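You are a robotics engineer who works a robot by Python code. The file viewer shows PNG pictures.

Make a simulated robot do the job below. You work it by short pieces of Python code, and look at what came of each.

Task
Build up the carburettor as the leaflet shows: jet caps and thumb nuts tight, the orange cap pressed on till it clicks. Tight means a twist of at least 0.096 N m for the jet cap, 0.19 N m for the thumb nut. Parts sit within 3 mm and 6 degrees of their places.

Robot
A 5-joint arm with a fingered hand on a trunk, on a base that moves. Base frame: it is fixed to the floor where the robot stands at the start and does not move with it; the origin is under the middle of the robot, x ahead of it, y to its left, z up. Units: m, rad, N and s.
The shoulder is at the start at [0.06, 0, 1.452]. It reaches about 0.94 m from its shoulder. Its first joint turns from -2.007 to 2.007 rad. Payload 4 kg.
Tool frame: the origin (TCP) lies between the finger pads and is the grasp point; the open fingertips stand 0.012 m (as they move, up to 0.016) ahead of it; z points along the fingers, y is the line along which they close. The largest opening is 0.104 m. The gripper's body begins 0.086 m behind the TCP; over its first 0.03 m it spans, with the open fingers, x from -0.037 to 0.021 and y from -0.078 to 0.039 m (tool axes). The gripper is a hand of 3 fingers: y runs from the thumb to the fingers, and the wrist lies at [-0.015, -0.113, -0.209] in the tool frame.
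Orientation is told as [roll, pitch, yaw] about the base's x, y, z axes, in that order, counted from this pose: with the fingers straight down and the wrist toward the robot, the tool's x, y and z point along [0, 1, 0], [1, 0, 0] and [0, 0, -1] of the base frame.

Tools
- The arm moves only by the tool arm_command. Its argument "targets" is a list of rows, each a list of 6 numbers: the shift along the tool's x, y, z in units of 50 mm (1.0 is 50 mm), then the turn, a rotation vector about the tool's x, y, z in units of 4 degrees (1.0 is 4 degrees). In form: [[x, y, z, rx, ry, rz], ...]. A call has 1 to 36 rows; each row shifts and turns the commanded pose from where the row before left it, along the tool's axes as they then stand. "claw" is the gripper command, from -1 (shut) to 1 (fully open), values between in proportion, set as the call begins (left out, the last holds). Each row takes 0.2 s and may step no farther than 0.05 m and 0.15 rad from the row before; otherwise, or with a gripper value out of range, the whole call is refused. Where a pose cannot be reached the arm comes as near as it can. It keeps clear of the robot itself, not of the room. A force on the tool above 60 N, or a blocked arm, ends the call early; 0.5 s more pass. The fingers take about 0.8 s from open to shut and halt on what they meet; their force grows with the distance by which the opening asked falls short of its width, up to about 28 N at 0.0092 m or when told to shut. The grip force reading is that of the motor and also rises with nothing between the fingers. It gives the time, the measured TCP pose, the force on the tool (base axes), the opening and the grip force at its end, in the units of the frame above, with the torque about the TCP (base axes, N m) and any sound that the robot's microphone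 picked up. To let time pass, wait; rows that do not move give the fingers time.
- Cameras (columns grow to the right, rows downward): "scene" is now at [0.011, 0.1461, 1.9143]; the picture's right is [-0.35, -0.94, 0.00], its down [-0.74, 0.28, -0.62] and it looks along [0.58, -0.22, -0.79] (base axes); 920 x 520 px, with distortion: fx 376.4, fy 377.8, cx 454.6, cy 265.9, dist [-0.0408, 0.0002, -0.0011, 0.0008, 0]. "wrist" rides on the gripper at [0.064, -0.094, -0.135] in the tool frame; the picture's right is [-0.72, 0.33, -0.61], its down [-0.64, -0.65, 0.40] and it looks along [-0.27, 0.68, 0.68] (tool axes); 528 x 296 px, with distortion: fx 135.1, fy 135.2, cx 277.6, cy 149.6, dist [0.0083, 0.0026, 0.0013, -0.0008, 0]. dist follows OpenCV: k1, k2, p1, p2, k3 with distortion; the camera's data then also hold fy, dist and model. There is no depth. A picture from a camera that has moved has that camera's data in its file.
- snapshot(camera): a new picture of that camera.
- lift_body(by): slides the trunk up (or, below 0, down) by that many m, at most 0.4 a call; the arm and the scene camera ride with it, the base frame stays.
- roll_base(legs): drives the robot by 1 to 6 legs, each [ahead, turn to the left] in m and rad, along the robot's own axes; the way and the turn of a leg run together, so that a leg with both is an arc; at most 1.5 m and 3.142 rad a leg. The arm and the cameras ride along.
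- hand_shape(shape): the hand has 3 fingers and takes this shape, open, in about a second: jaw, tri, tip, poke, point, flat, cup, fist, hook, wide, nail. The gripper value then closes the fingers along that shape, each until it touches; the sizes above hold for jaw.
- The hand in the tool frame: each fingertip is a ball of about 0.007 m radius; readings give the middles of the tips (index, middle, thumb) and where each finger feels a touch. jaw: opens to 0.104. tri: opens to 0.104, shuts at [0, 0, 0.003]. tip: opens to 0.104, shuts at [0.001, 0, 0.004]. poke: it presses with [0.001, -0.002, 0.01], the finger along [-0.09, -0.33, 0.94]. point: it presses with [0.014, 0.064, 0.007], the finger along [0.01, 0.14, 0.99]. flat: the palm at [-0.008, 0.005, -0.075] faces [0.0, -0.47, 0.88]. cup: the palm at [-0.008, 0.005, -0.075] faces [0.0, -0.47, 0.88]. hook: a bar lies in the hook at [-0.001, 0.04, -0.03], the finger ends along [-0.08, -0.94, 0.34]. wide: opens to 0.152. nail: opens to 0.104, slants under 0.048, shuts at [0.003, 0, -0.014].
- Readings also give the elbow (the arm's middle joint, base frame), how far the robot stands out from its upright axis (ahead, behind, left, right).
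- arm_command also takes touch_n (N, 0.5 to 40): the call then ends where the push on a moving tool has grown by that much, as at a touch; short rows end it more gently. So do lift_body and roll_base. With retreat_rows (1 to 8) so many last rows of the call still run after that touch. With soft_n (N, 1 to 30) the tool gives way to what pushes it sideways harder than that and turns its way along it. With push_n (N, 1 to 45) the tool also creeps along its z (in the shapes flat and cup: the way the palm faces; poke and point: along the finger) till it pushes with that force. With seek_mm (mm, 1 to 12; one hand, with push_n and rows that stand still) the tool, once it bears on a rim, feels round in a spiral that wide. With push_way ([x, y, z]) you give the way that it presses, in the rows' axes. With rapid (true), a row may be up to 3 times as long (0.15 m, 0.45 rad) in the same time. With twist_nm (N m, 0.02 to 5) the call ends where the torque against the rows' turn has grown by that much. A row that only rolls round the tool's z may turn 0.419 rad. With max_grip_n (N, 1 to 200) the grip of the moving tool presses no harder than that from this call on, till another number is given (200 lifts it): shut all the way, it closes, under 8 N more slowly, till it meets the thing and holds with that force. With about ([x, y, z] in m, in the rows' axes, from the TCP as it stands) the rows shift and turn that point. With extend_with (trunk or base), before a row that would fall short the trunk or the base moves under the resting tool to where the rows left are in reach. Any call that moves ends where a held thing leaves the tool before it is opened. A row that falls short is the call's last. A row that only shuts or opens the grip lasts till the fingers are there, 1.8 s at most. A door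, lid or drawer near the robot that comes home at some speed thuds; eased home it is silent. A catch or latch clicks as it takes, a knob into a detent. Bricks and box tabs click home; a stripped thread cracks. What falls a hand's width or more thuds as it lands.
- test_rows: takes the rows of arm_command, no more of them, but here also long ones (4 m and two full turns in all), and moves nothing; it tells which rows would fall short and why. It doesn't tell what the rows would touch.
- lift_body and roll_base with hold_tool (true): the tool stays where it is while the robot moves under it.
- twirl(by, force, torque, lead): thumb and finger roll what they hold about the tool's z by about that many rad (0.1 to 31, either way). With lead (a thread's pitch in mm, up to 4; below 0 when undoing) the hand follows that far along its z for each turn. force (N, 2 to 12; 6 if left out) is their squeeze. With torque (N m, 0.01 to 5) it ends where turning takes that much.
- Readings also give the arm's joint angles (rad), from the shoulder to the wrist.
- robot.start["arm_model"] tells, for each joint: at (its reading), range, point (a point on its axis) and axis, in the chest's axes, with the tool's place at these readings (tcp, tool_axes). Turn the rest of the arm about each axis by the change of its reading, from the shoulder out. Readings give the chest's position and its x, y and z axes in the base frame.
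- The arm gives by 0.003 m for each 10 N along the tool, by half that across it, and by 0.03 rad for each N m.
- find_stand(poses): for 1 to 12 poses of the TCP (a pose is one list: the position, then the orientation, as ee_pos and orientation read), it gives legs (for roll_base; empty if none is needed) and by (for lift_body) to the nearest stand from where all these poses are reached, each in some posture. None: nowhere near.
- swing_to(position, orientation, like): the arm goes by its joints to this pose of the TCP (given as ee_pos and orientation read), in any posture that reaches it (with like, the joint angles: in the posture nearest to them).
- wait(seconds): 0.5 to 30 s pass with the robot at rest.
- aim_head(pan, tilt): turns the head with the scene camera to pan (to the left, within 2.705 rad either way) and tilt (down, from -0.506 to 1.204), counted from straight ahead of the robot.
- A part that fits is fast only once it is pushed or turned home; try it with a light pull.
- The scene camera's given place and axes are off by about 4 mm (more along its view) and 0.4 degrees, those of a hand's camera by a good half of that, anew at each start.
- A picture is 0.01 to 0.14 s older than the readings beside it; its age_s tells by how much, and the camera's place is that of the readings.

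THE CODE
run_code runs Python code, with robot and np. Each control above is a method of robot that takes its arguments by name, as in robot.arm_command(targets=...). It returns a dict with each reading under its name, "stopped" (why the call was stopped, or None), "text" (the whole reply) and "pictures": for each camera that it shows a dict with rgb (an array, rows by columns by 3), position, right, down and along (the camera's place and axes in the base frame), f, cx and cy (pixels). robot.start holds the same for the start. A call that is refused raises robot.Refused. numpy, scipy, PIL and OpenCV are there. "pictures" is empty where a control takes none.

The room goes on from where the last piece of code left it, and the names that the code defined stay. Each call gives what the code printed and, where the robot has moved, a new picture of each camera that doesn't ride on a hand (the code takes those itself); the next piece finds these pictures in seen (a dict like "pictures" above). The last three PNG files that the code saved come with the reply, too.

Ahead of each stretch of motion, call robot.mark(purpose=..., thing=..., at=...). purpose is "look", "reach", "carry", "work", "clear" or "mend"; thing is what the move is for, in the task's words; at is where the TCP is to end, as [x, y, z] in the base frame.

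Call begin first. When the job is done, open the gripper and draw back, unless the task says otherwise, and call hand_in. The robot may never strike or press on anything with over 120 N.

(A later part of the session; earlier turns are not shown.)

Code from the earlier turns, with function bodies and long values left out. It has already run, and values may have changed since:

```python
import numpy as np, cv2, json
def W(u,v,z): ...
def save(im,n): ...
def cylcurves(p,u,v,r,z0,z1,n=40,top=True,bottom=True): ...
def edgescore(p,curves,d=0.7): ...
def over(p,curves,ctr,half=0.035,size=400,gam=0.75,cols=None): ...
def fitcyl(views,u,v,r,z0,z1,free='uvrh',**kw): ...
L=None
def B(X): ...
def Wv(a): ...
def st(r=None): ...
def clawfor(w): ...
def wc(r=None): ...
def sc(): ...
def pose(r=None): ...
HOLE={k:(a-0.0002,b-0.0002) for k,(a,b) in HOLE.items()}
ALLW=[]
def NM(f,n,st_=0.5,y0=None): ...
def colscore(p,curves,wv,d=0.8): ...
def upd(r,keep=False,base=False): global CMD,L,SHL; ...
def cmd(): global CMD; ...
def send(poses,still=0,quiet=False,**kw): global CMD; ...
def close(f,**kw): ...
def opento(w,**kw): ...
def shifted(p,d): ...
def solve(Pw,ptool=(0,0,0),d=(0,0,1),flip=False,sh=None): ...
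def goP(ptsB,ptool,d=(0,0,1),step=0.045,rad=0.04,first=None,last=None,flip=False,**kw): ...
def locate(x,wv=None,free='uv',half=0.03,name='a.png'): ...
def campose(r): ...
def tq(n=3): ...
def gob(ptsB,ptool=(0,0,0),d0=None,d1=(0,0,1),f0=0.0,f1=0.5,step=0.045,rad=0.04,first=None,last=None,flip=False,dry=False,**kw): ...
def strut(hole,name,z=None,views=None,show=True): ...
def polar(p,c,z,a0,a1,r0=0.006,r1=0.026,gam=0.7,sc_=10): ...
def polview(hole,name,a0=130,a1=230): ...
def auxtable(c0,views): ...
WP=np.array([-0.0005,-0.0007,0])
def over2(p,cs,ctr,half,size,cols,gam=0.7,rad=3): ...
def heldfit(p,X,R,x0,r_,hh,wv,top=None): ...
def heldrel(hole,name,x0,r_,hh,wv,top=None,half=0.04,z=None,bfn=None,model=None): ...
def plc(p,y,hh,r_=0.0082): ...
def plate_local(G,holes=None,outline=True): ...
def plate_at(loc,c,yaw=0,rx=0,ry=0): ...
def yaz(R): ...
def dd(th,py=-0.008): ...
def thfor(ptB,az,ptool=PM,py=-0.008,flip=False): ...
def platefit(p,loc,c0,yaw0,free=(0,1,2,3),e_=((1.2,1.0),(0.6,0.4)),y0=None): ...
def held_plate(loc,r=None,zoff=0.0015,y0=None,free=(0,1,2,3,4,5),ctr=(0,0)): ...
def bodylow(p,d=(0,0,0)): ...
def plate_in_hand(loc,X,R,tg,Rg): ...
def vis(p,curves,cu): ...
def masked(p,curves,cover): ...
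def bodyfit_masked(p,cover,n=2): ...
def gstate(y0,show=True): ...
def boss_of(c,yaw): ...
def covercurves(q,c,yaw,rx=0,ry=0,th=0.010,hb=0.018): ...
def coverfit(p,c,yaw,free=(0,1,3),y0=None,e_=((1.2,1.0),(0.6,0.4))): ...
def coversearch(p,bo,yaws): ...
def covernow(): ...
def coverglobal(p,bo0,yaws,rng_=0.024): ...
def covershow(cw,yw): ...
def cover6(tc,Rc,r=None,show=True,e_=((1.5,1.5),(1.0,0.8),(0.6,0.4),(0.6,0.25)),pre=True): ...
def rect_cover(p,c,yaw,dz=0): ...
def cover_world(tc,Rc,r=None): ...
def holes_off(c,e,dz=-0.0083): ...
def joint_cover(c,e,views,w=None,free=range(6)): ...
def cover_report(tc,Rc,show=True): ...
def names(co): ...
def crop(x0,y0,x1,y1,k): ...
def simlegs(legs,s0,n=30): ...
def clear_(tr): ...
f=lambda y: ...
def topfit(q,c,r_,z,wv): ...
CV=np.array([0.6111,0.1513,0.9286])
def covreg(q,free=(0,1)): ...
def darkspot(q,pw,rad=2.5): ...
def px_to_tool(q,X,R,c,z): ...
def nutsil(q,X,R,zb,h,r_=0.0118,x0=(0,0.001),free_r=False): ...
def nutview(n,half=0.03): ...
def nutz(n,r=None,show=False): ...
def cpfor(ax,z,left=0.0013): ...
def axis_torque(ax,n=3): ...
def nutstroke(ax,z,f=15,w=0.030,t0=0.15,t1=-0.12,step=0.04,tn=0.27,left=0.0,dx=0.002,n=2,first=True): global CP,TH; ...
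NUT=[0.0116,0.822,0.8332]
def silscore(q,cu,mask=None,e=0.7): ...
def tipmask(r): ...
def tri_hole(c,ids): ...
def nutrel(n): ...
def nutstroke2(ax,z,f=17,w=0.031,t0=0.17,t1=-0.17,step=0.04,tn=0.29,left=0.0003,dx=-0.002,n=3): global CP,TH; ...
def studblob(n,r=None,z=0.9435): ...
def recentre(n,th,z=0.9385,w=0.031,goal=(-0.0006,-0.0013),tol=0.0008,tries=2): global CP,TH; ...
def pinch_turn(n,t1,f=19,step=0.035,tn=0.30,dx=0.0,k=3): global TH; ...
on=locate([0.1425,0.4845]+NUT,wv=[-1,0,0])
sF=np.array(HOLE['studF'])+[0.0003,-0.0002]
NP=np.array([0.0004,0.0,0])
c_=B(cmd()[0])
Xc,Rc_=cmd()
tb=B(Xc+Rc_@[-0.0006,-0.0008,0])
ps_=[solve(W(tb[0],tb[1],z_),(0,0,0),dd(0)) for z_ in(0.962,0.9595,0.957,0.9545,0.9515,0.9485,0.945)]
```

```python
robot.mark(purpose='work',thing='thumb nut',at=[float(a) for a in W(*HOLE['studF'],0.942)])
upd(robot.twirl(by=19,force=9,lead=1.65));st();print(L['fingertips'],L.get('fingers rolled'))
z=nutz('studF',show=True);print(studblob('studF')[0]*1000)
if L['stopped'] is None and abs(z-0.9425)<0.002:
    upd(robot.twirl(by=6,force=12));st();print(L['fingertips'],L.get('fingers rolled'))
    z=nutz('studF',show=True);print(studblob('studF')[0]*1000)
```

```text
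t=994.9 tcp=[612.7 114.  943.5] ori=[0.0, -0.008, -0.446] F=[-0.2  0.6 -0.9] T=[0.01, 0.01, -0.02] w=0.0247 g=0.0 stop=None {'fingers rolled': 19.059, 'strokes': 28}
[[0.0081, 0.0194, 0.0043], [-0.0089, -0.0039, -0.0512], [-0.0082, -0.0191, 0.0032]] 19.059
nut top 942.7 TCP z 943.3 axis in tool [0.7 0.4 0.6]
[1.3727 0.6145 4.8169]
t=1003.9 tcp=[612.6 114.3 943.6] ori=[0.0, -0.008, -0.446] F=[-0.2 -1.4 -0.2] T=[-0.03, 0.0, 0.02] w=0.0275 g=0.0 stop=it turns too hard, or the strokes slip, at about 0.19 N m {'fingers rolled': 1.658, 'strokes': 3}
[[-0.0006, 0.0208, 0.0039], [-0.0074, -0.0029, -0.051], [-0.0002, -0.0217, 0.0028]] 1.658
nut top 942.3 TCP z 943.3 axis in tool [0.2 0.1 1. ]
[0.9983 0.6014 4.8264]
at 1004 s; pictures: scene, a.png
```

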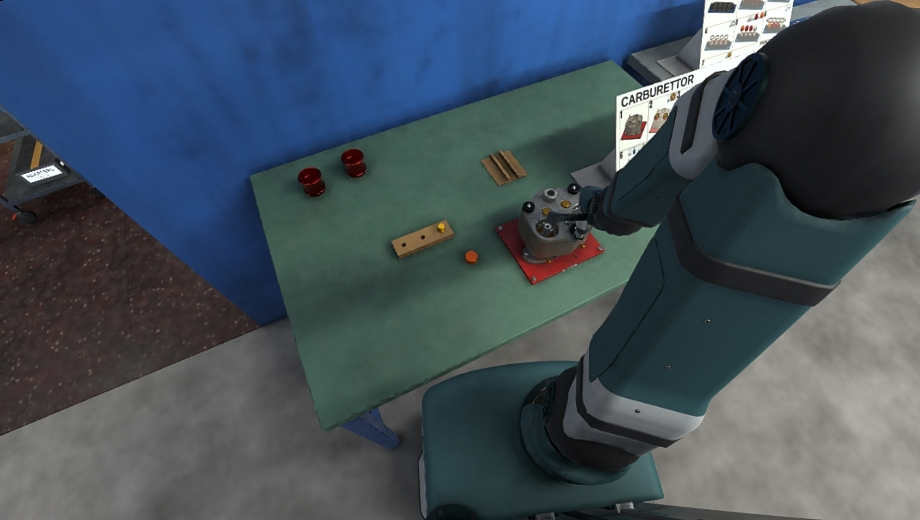

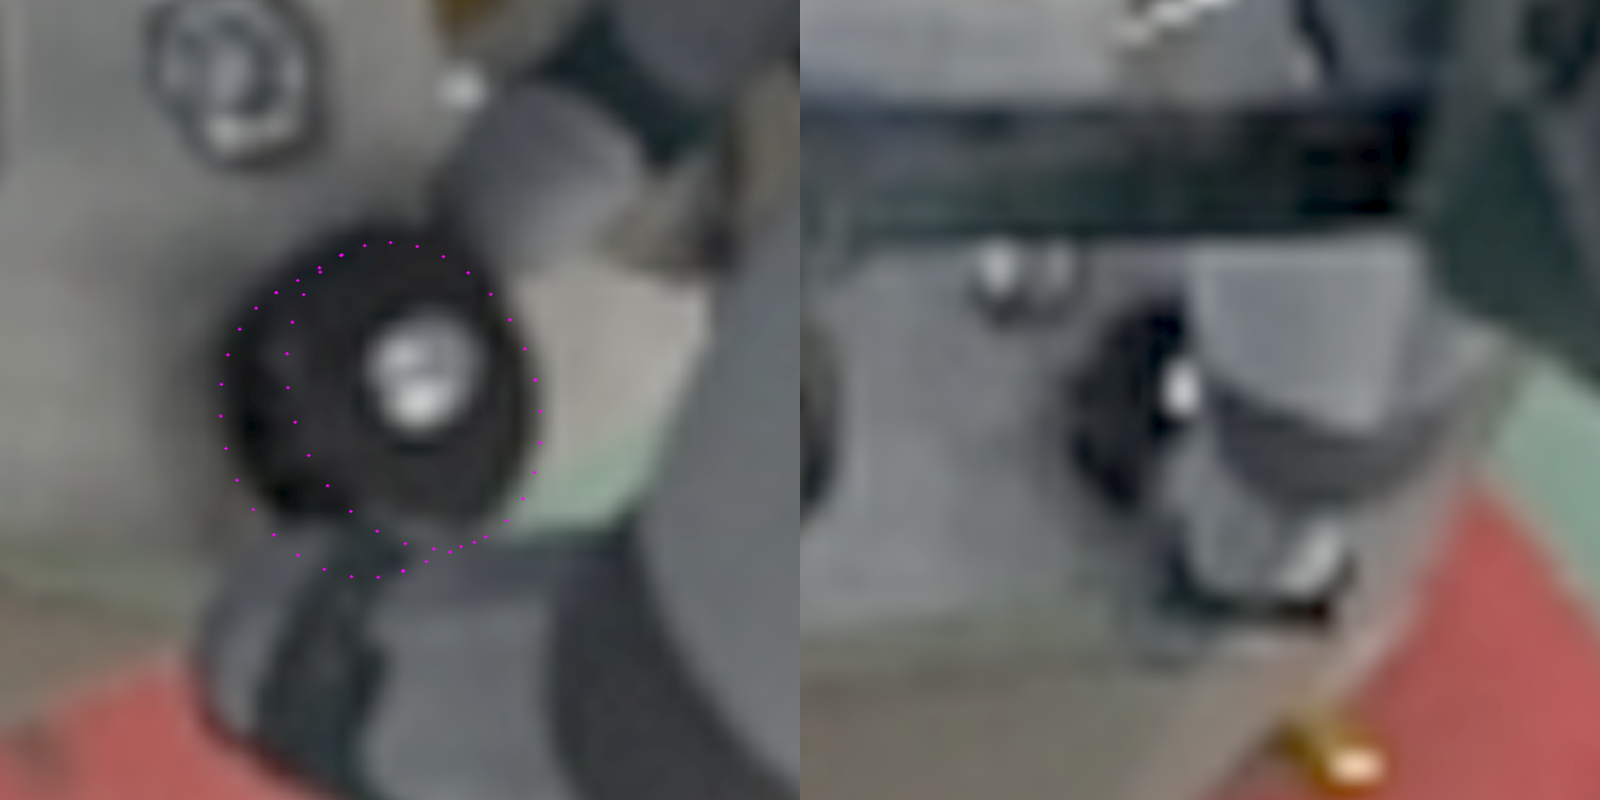

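```python
Xc,Rc_=cmd();tb=B(Xc+Rc_@[0.0011,0.0014,0]);tb[2]-=0.0006;print(tb*1000)
send([solve(Wv(tb),(0,0,0),dd(0))],quiet=True);print(studblob('studF')[0]*1000)
upd(robot.twirl(by=2.0,force=12));st();print(L['fingertips'],L.get('fingers rolled'))
print(studblob('studF')[0]*1000)
```

```text
[611.2479 116.7999 941.9065]
[ 0.4997 -0.7978  4.7217]
t=1011.7 tcp=[611.9 115.9 942.6] ori=[0.001, -0.008, -0.446] F=[ 0.5 -0.4 -0.9] T=[-0.01, -0.01, 0.0] w=0.03 g=0.0 stop=it turns too hard, or the strokes slip, at about 0.25 N m {'fingers rolled': 0.942, 'strokes': 2}
[[0.0002, 0.0204, 0.0035], [-0.0088, -0.0039, -0.0511], [-0.0002, -0.0236, 0.0018]] 0.942
[ 0.0146 -0.1491  4.4676]
at 1012 s; pictures: scene
```

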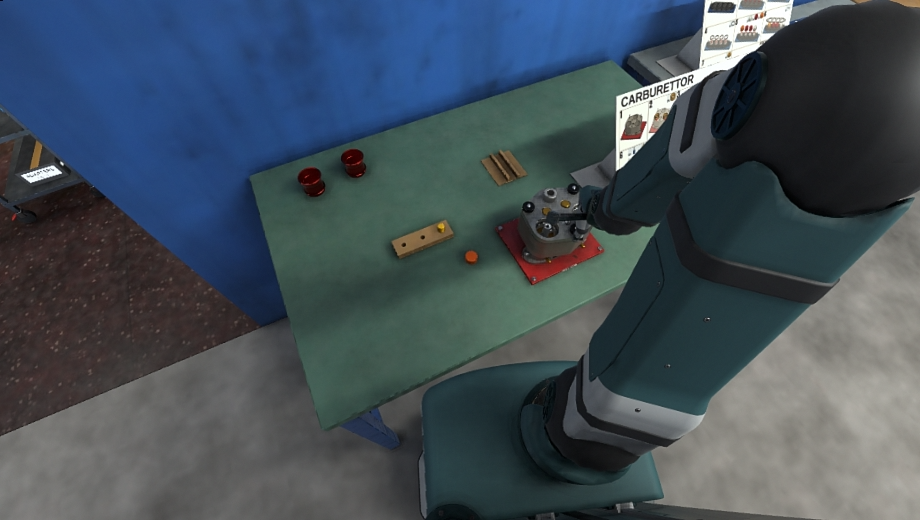

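```python
robot.mark(purpose='reach',thing='filter',at=[float(a) for a in W(0.3892,0.3018,0.853)])
c_=B(cmd()[0])
gob([[c_[0],c_[1],0.982],[0.50,0.215,0.982],[0.3895,0.3018,0.915],[0.3895,0.3018,0.868]],(0,0,0),d1=dd(0),step=0.045,rad=0.035,first=0.01,last=0.01,still=1,claw=clawfor(0.027),max_grip_n=6)
on=locate([0.3895,0.302,0.007,0.838,0.851],wv=[0,0,1])
```

```text
t=1014.4 tcp=[389.5 302.1 867.4] ori=[-0.001, -0.009, 0.192] F=[ 0.4 -0.3  0. ] T=[0.01, 0.01, -0.02] w=0.0261 g=0.1 stop=None 
   rows 12 pose [389.7 302.4 867.6] cmd [389.5 301.8 868. ] meanF  tips [[0.0002, 0.0204, 0.0035], [-0.0092, -0.0038, -0.047], [0.0004, -0.0208, 0.0036]]
fit [389.4 303.4   7.  838.  851. ] in tool [ 0.6  0.6 23.3] by commanded pose [389.  302.6 844.7]
at 1014 s; pictures: scene, a.png
```

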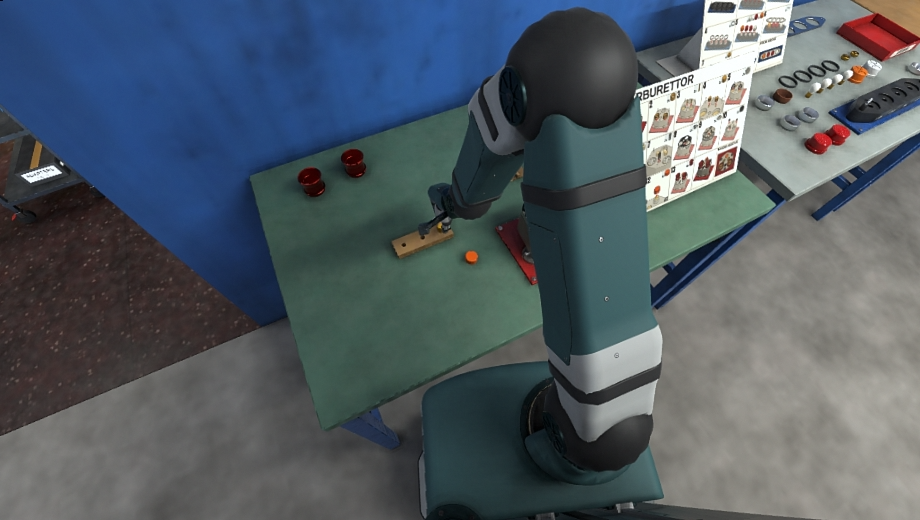

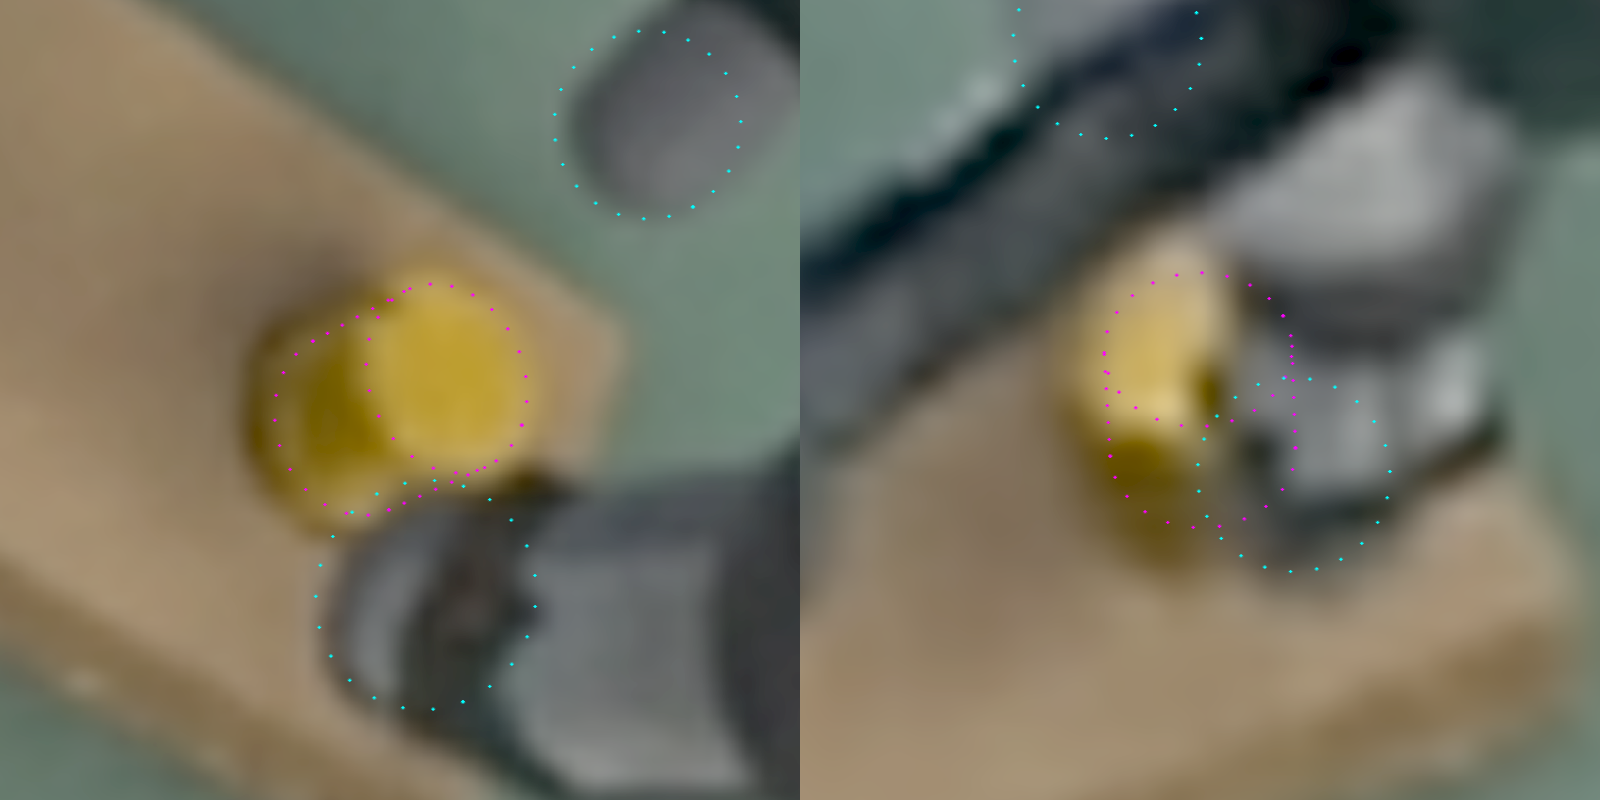

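```python
goP([[on[0]+0.0002,on[1]-0.0002,0.8515]],WP,dd(0),step=0.008,last=0.003,touch_n=2.0)
close(6)
print(L.get('touch'))
assert 0.007<L['gripper_width']<0.017 and L['grip_force']>4
zpick=B(pose()[0])[2]
BOSS=CV[:2]+[0.0002,0.065]
robot.mark(purpose='carry',thing='filter',at=[float(a) for a in W(BOSS[0],BOSS[1],0.96)])
c_=B(cmd()[0]+cmd()[1]@NP)
goP([[c_[0],c_[1],0.905],[0.50,0.26,1.0],[BOSS[0]-0.006,BOSS[1]+0.002,1.0],[BOSS[0],BOSS[1],0.982]],NP,dd(0),step=0.045,rad=0.03,first=0.006,last=0.008,still=1)
print(L.get('touch'))
p=wc();ps=sc();X,R=campose(L)
save(np.hstack([over(q,[],W(BOSS[0],BOSS[1],0.958),0.04,900,gam=0.7) for q in(p,ps)]),'a.png')
```

```text
t=1015.7 tcp=[388.5 302.9 851.5] ori=[0.001, -0.009, 0.192] F=[0.4 0.5 0.3] T=[0.0, 0.0, 0.02] w=0.0261 g=0.0 stop=None 
   rows 4 pose [388.8 302.6 851.8] cmd [388.8 303.1 851.5] meanF  tips [[0.0002, 0.0204, 0.0035], [-0.0092, -0.0038, -0.047], [0.0004, -0.0208, 0.0036]]
t=1017.2 tcp=[388.4 302.8 851.4] ori=[0.001, -0.009, 0.192] F=[-0.3  0.7 -0.7] T=[-0.02, 0.0, 0.0] w=0.011 g=5.9 stop=None {'touch': [[0.0008, 0.0078, 0.003], None, [0.0006, -0.0065, 0.003]]}
   rows 1 pose [388.8 302.6 851.7] cmd [388.8 303.1 851.5] meanF [ 0.1 -0.1  0. ] tips [[0.0003, 0.0131, 0.0044], [-0.0085, -0.002, -0.052], [-0.0001, -0.0122, 0.0032]]
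[[0.0008, 0.0078, 0.003], None, [0.0006, -0.0065, 0.003]]
t=1019.9 tcp=[611.8 215.9 983.8] ori=[-0.001, -0.006, -0.303] F=[-0.7  0.1 -0.4] T=[-0.03, 0.01, -0.03] w=0.0108 g=5.8 stop=None {'touch': [[0.0012, 0.0087, 0.0035], None, [0.0005, -0.0053, 0.0031]]}
   rows 11 pose [611.3 216.2 983.6] cmd [611.6 216.1 982. ] meanF  tips [[0.0003, 0.0131, 0.0044], [-0.0074, -0.0021, -0.0584], [0.0013, -0.0107, 0.0035]]
[[0.0012, 0.0087, 0.0035], None, [0.0005, -0.0053, 0.0031]]
at 1020 s; pictures: scene, a.png
```

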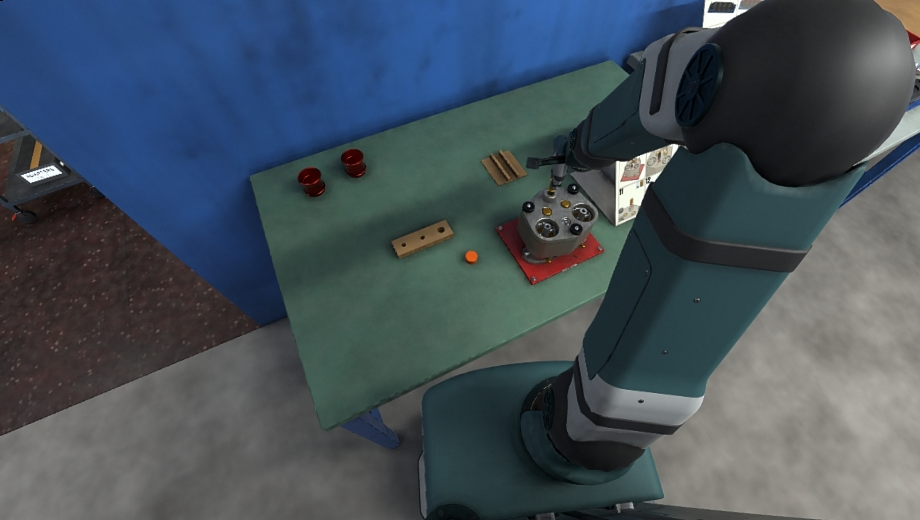

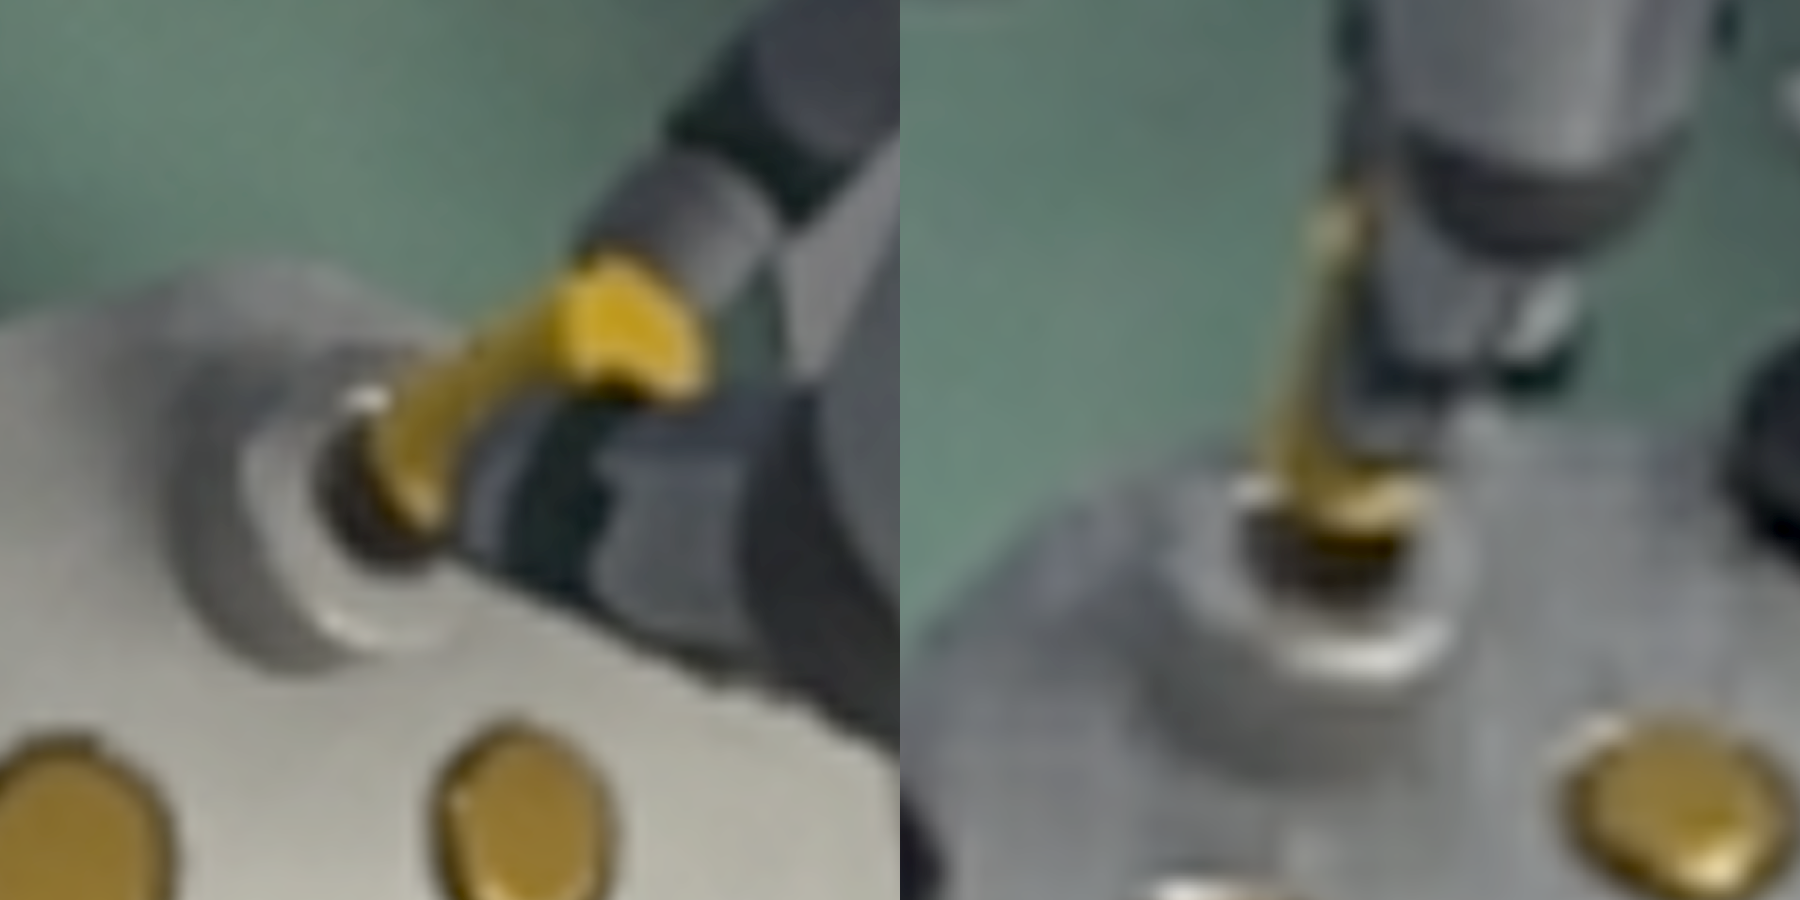

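```python
def circ(c,z,r_,n=36): a=np.linspace(0,2*np.pi,n);return W(c[0]+r_*np.cos(a),c[1]+r_*np.sin(a),z)
# boss geometry from unobstructed pictures
for t_ in (677.5,697.8,824.8,937.4):
    r=[r for r in ALLW if r['time']==t_][0];q=wc(r);d=covreg(q);q=shifted(q,d)
    y=NM(lambda y:-edgescore(q,cylcurves(q,BOSS[0]+y[0]*1e-3,BOSS[1]+y[1]*1e-3,0.013+y[2]*1e-3,0.9286,0.947+y[3]*1e-3,n=50),0.7)-0.6*edgescore(q,[circ(BOSS+y[:2]*1e-3,0.947+y[3]*1e-3,0.0075+y[4]*1e-3)],0.7),5,0.7)
    print(t_,np.round(y+[0,0,13,947,7.5],1))
ims=[];X,R=campose(L)
for i,q in enumerate((wc(),sc())):
    d=covreg(q);qq=shifted(q,d);dw=Wv(d*1e-3)-Wv([0,0,0])
    for zf in (0.0296,0.0276):
        x0=[0.0,0.0015,zf];dd_,cu=heldfit(q,X,R,x0,0.007,0.0285,[0,0,1],top=[-0.0002,0.0018,0.0035] if i==0 else [0.0008,0.0015,0.0035])
        f_=B(X+R@(np.array(x0)+np.r_[dd_*1e-3,0]))*1000-d
        print('wrist' if i==0 else 'scene',zf,'foot in tool',np.round(np.array(x0[:2])*1000+dd_,1),'foot-boss',np.round(f_-np.r_[BOSS*1000,947],1))
        if zf==0.0296: ims.append(over(qq,[c_[::2]-dw for c_ in cu]+[circ(BOSS,0.947,0.0075),circ(BOSS,0.947,0.013)],W(*BOSS,0.958),0.035,900,gam=0.8))
save(np.hstack(ims),'a.png')
```

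```text
677.5 [  0.4   0.6  13.9 944.7   7.5]
697.8 [  0.5   0.8  14.1 944.4   8. ]
824.8 [  1.9   2.2  13.3 944.2   6.5]
937.4 [  0.9   1.   13.9 945.6   7.4]
wrist 0.0296 foot in tool [-1.3  1.9] foot-boss [1.5 2.2 6.9]
wrist 0.0276 foot in tool [-0.6  0.6] foot-boss [0.2 1.5 8.9]
scene 0.0296 foot in tool [-0.2  0.4] foot-boss [0.6 2.8 6.9]
scene 0.0276 foot in tool [ 0.1 -2.3] foot-boss [-1.1  0.6  8.9]
at 1020 s; pictures: a.png
```

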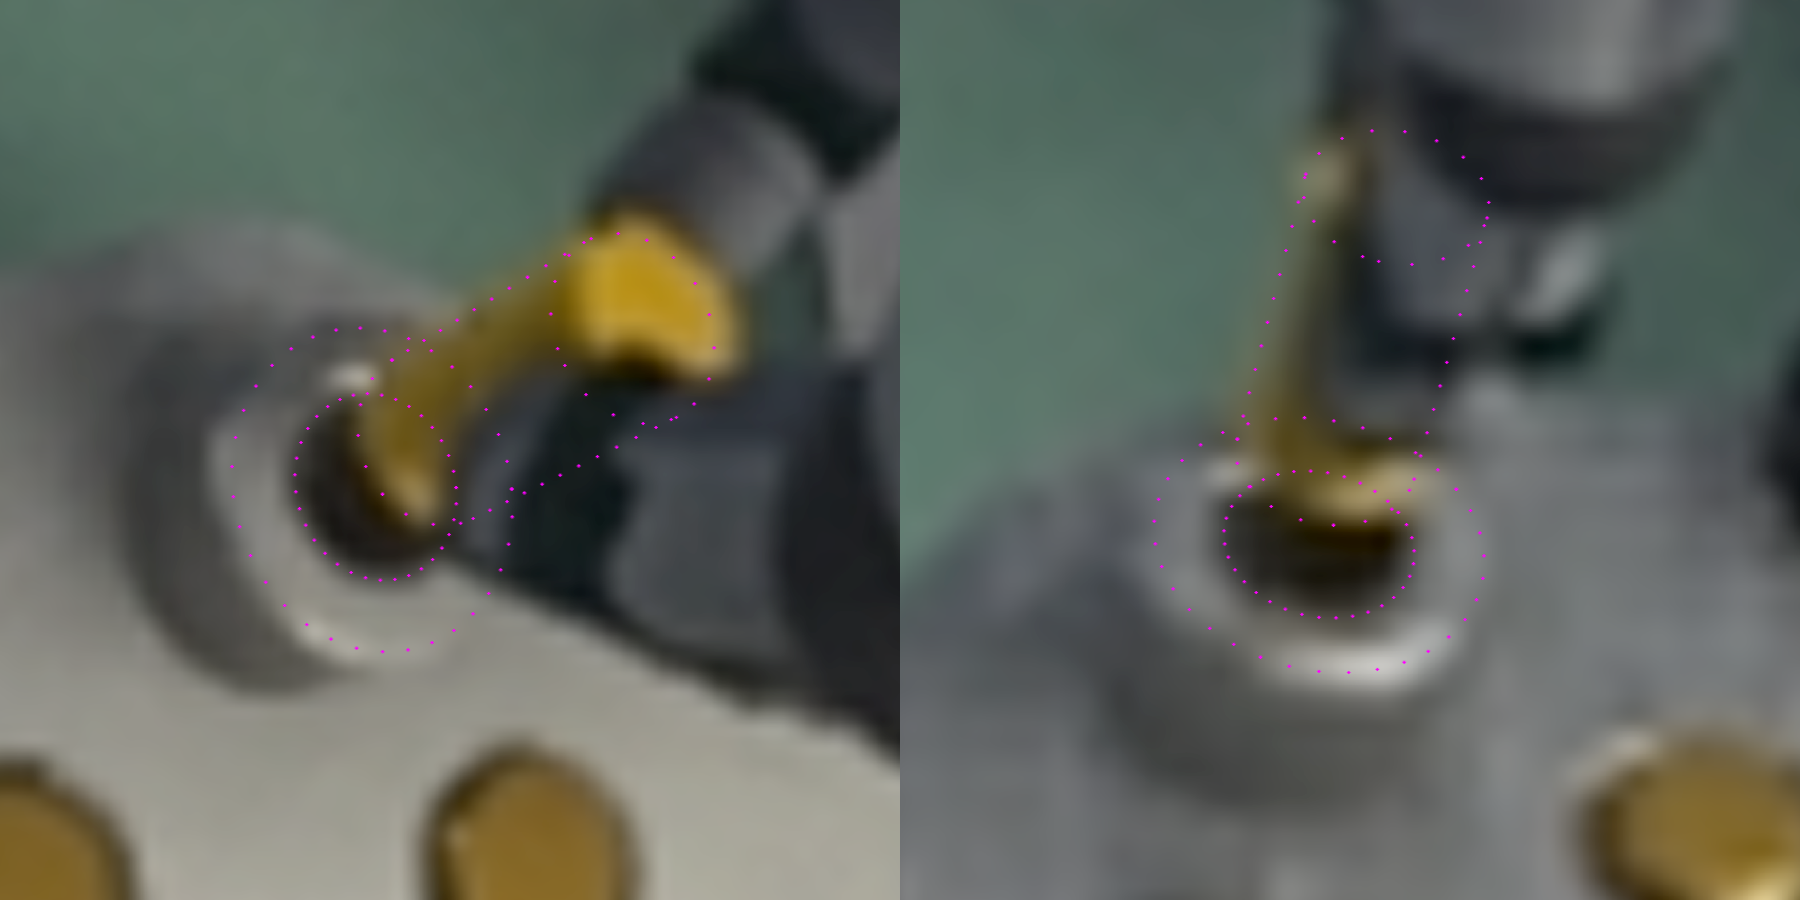

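```python
tb=B(cmd()[0])+[-0.0004,-0.0014,0]
ps_=[solve(W(tb[0],tb[1],z_),(0,0,0),dd(0)) for z_ in(0.9795,0.977,0.9745,0.972,0.968,0.964,0.961,0.9585)]
send(ps_,touch_n=2.0)
print(L.get('touch'))
p=wc();ps=sc()
save(np.hstack([over(q,[],W(BOSS[0],BOSS[1],0.95),0.04,900,gam=0.7) for q in(p,ps)]),'a.png')
```

```text
t=1021.8 tcp=[611.3 215.7 959.4] ori=[0.001, -0.004, -0.31] F=[-1.  -0.4 -0.3] T=[0.01, 0.03, -0.02] w=0.0094 g=5.9 stop=None {'touch': [[0.0013, 0.0085, 0.0029], None, [0.0005, -0.0053, 0.0023]]}
   rows 8 pose [610.9 215.5 959. ] cmd [611.2 214.7 958.5] meanF  tips [[0.0017, 0.0109, 0.0035], [-0.0074, -0.0021, -0.0584], [0.0004, -0.0074, 0.0021]]
[[0.0013, 0.0085, 0.0029], None, [0.0005, -0.0053, 0.0023]]
at 1022 s; pictures: scene, a.png
```

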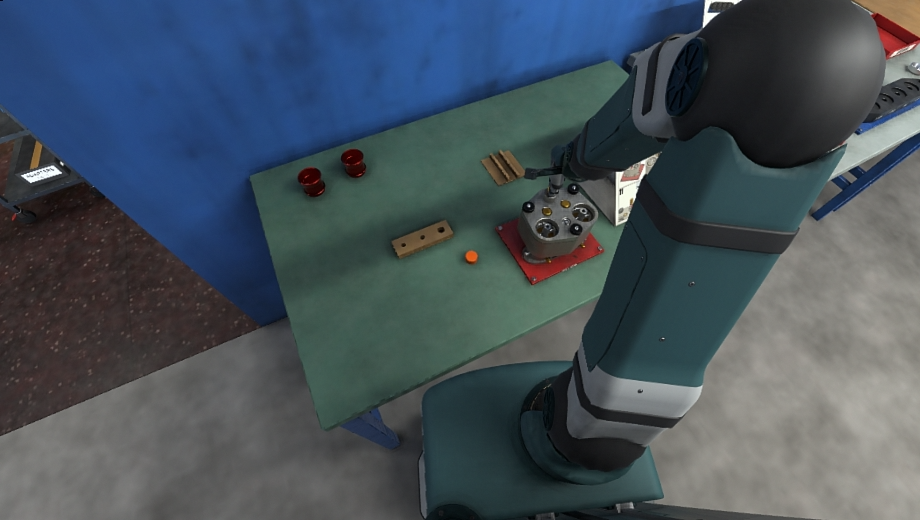

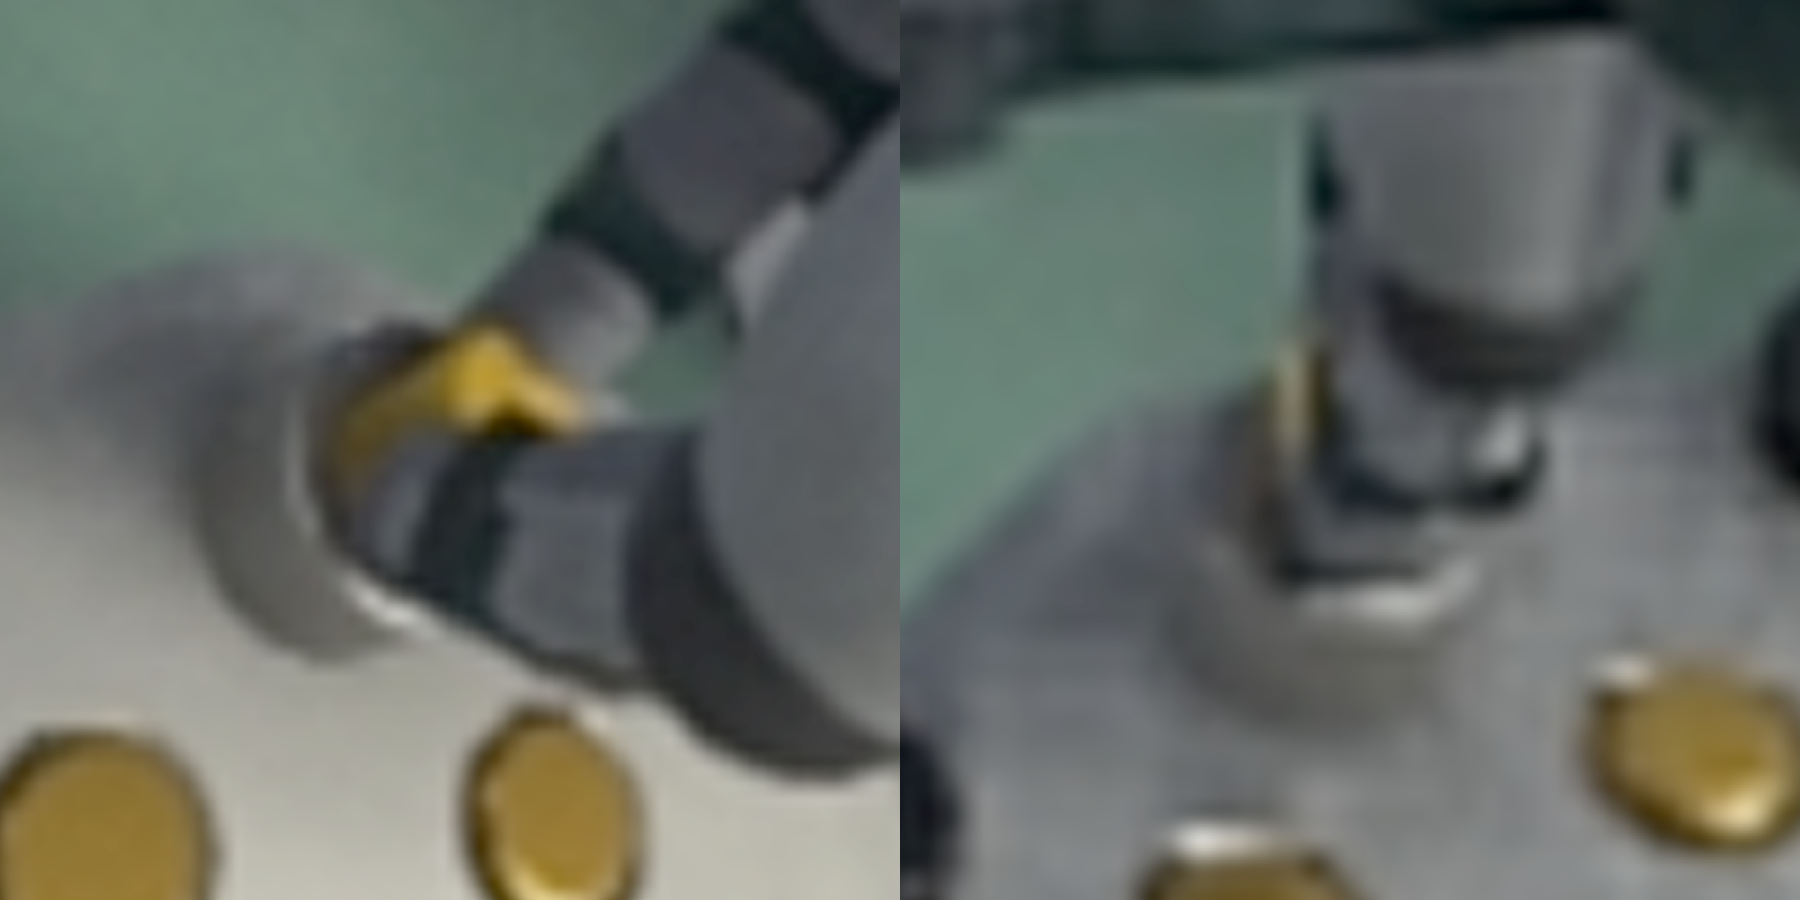

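```python
robot.mark(purpose='clear',thing='filter',at=[float(a) for a in W(BOSS[0],BOSS[1],0.985)])
opento(0.036)
p=wc();ps=sc();ims=[]
BO=BOSS+[0.0005,0.0007]
for q in(p,ps):
    d=covreg(q);qq=shifted(q,d)
    zs=np.arange(0.944,0.962,0.0002);z=zs[np.argmax([colscore(qq,cylcurves(qq,*BO,0.007,0.9455,z),[0,0,1]) for z in zs])];print('filter top',round(z*1000,1))
    ims.append(over(qq,cylcurves(qq,*BO,0.007,0.9455,z,n=24),W(*BO,0.948),0.035,900,gam=0.7))
save(np.hstack(ims),'a.png')
```

```text
t=1023.1 tcp=[611.5 216.  959.6] ori=[0.001, -0.004, -0.31] F=[-0.5  0.  -0.1] T=[0.01, 0.03, -0.02] w=0.0351 g=0.0 stop=None 
   rows 1 pose [611.  215.8 959.2] cmd [611.2 214.7 958.5] meanF [-0.2 -0.4 -0. ] tips [[-0.0001, 0.0259, 0.0047], [-0.009, -0.0042, -0.0482], [-0.0002, -0.0254, 0.0029]]
filter top 956.4
filter top 955.6
at 1023 s; pictures: scene, a.png
```

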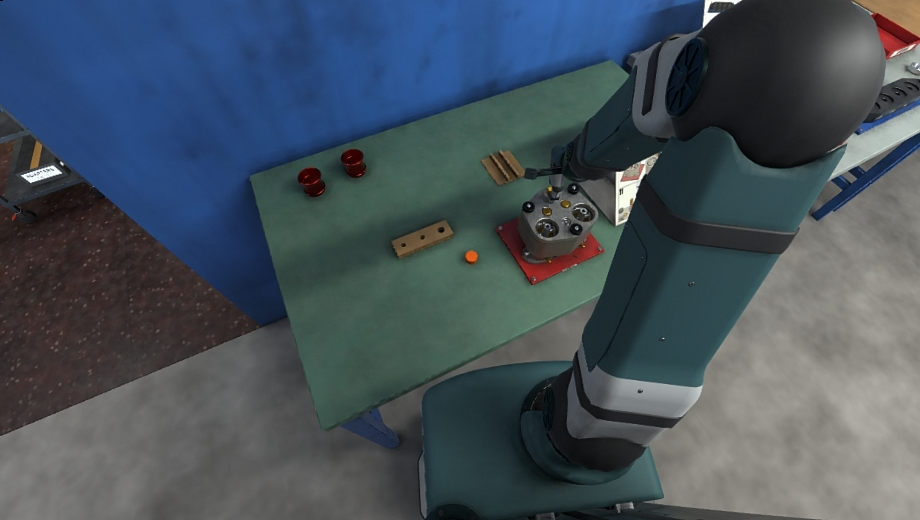

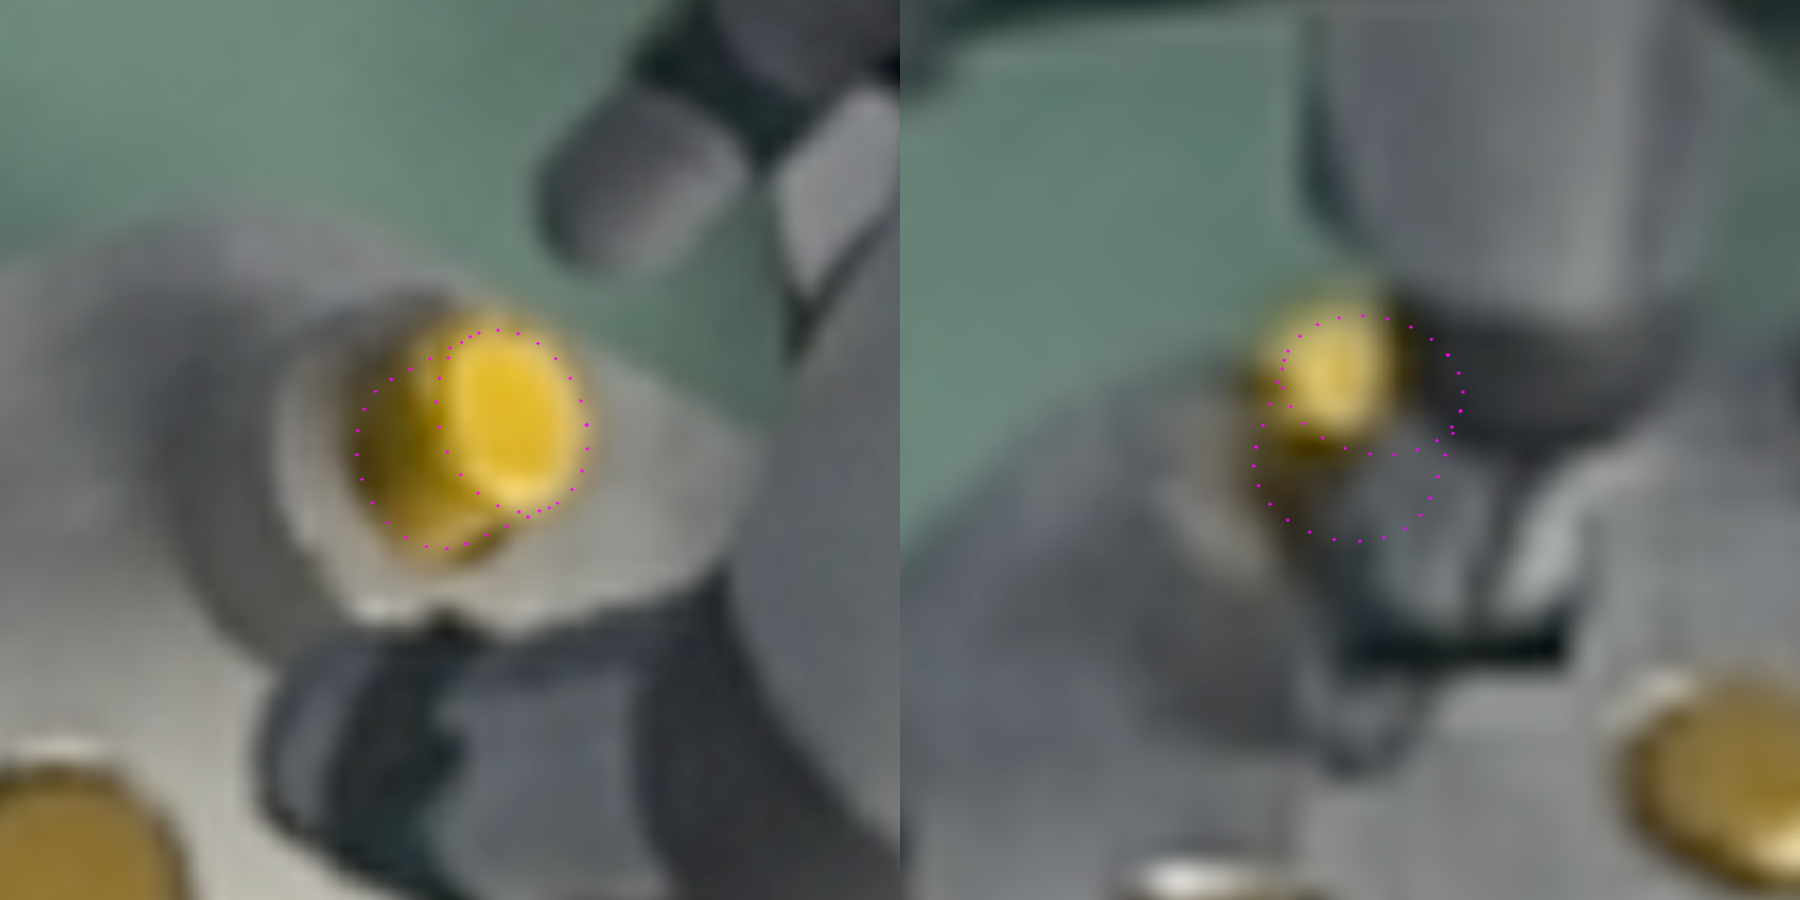

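```python
robot.mark(purpose='reach',thing='orange cap',at=[float(a) for a in W(0.4207,0.2068,0.835)])
c_=B(cmd()[0])
gob([[c_[0],c_[1],0.99],[0.47,0.21,0.985],[0.421,0.2068,0.91],[0.421,0.2068,0.853]],(0,0,0),d1=dd(0),step=0.045,rad=0.025,first=0.01,last=0.01,still=1,claw=clawfor(0.038),max_grip_n=9)
on=locate([0.4212,0.2072,0.0138,0.822,0.835],wv=[0,0.7,0.7])
p=wc();print(fitcyl([p],0.4212,0.2072,0.0138,0.822,0.835)*1000)
```

```text
t=1025.3 tcp=[422.8 207.9 853.6] ori=[0.001, -0.008, 0.088] F=[ 0.3  0.2 -0.1] T=[0.03, -0.01, 0.01] w=0.0366 g=0.1 stop=None 
   rows 10 pose [422.5 207.7 853.7] cmd [421.  206.8 853. ] meanF  tips [[-0.0002, 0.0255, 0.0036], [-0.0087, -0.0037, -0.047], [0.0, -0.0265, 0.0035]]
fit [421.8 208.2  13.8 822.  835. ] in tool [ 0.6  0.5 25.4] by commanded pose [420.6 207.6 827.6]
[420.7085 207.4005  12.975  822.     837.5827]
at 1025 s; pictures: scene, a.png
```

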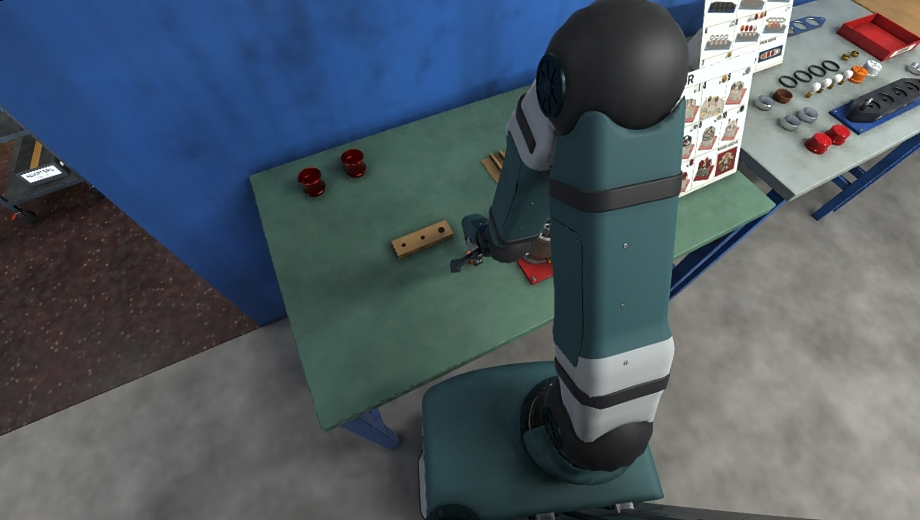

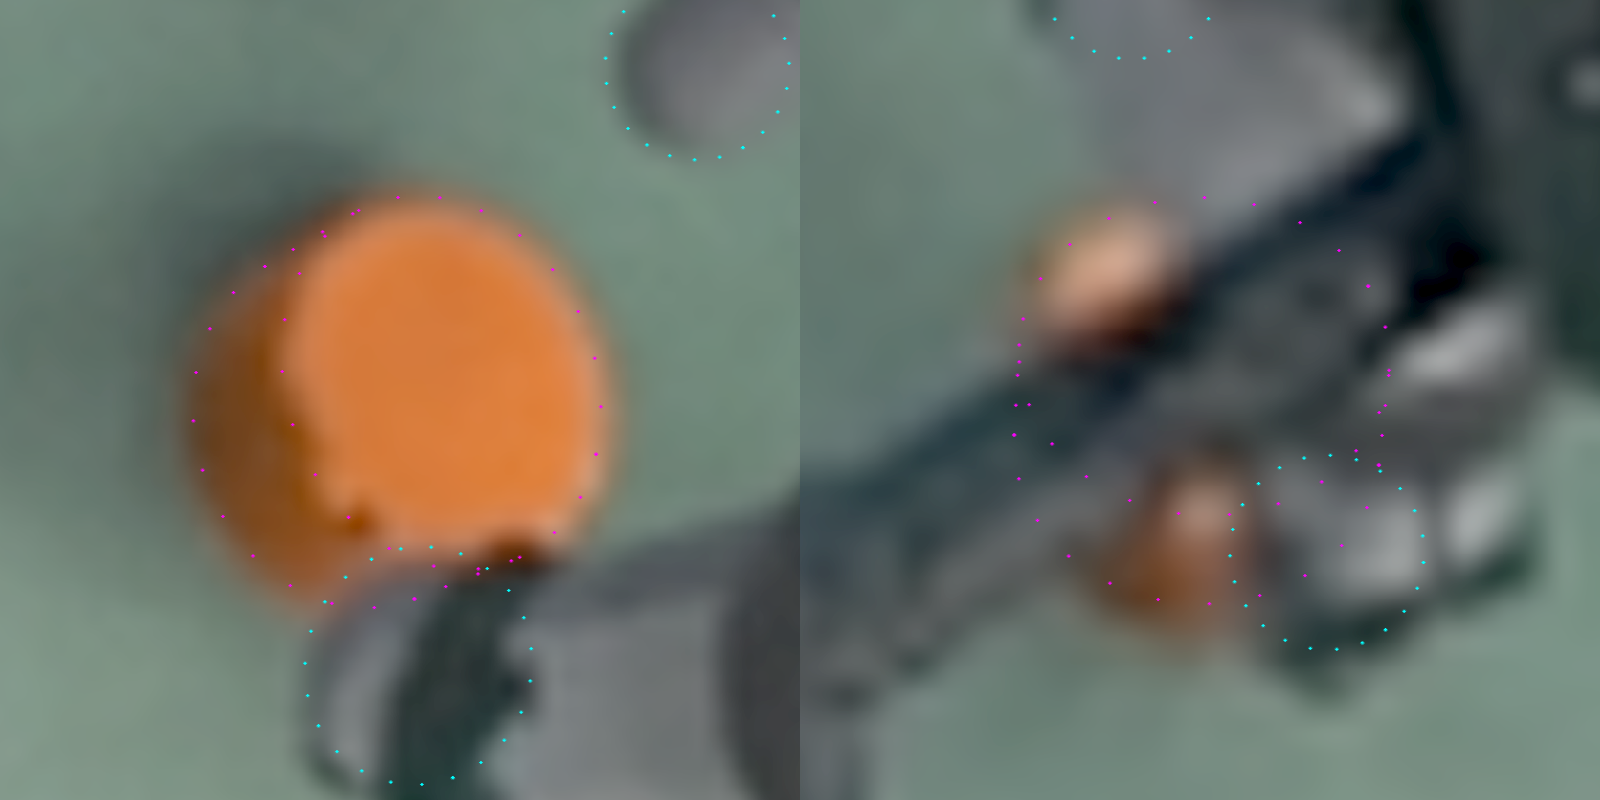

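```python
goP([[on[0],on[1],0.8352]],WP,dd(0),step=0.008,last=0.003,touch_n=2.0)
close(8)
print(L.get('touch'))
assert 0.012<L['gripper_width']<0.031 and L['grip_force']>4
zpick=B(pose()[0])[2]
robot.mark(purpose='carry',thing='orange cap',at=[float(a) for a in W(BO[0],BO[1],0.959)])
c_=B(cmd()[0]+cmd()[1]@NP)
goP([[c_[0],c_[1],0.89],[0.475,0.212,0.992],[BO[0]-0.006,BO[1],0.992],[BO[0],BO[1]-0.0005,0.9765]],NP,dd(0),step=0.045,rad=0.03,first=0.008,last=0.008,still=1)
print(L.get('touch'))
def caprel(zb):
    ims=[];X,R=campose(L);out=[]
    for i,q in enumerate((wc(),sc())):
        d=covreg(q);qq=shifted(q,d);dw=Wv(d*1e-3)-Wv([0,0,0])
        x0=[0.0,0.0,zb];dd_,cu=heldfit(q,X,R,x0,0.0139,0.0135,[0,0.8,0.6])
        f_=B(X+R@(np.array(x0)+np.r_[dd_*1e-3,0]))*1000-d;out.append(f_-np.r_[BO*1000,945.5])
        print('wrist' if i==0 else 'scene','foot in tool',np.round(dd_,1),'foot-boss',np.round(out[-1],1),'reg',np.round(d,1))
        ims.append(over(qq,[c_[::2]-dw for c_ in cu]+cylcurves(qq,*BO,0.0139,0.9286,0.9455,n=30),W(*BO,0.958),0.035,900,gam=0.8))
    save(np.hstack(ims),'a.png');return out
zb=zpick-0.822;print(zb);o=caprel(zb)
```

```text
t=1026.6 tcp=[420.2 207.9 835.1] ori=[0.003, -0.008, 0.088] F=[-0.6 -0.1  0.4] T=[-0.01, 0.02, 0.01] w=0.0366 g=0.0 stop=None 
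   rows 4 pose [419.7 208.3 835.3] cmd [420.2 208.4 835.2] meanF  tips [[-0.0002, 0.0255, 0.0036], [-0.0087, -0.0037, -0.047], [0.0, -0.0265, 0.0035]]
t=1027.9 tcp=[420.1 208.  835.1] ori=[0.003, -0.008, 0.088] F=[ 0.3 -1.5 -0.3] T=[-0.02, -0.02, 0.0] w=0.0243 g=7.9 stop=None {'touch': [[-0.0002, 0.0141, 0.0028], None, [-0.0006, -0.0132, 0.003]]}
   rows 1 pose [419.7 208.4 835.4] cmd [420.2 208.4 835.2] meanF [ 0.  -0.1  0.2] tips [[0.0004, 0.0179, 0.0041], [-0.008, -0.0035, -0.0508], [-0.0005, -0.0184, 0.0035]]
[[-0.0002, 0.0141, 0.0028], None, [-0.0006, -0.0132, 0.003]]
t=1030.4 tcp=[612.1 217.7 976.5] ori=[0.002, -0.005, -0.308] F=[-0.3 -0.   0.1] T=[0.03, 0.01, -0.05] w=0.0244 g=7.6 stop=None {'touch': [[0.0002, 0.0147, 0.0017], None, [-0.0004, -0.013, 0.0026]]}
   rows 11 pose [612.2 217.4 976.7] cmd [612.1 216.3 976.5] meanF  tips [[0.0011, 0.018, 0.0048], [-0.0083, -0.0034, -0.0579], [-0.0005, -0.0184, 0.0035]]
[[0.0002, 0.0147, 0.0017], None, [-0.0004, -0.013, 0.0026]]
0.01340873794926245
wrist foot in tool [-0.8  2.9] foot-boss [ 2.2  3.6 18.1] reg [ 0.6 -1.5  0. ]
scene foot in tool [0.1 1.1] foot-boss [ 1.7  3.3 18.1] reg [-0.6 -2.2  0. ]
at 1030 s; pictures: scene, a.png
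```

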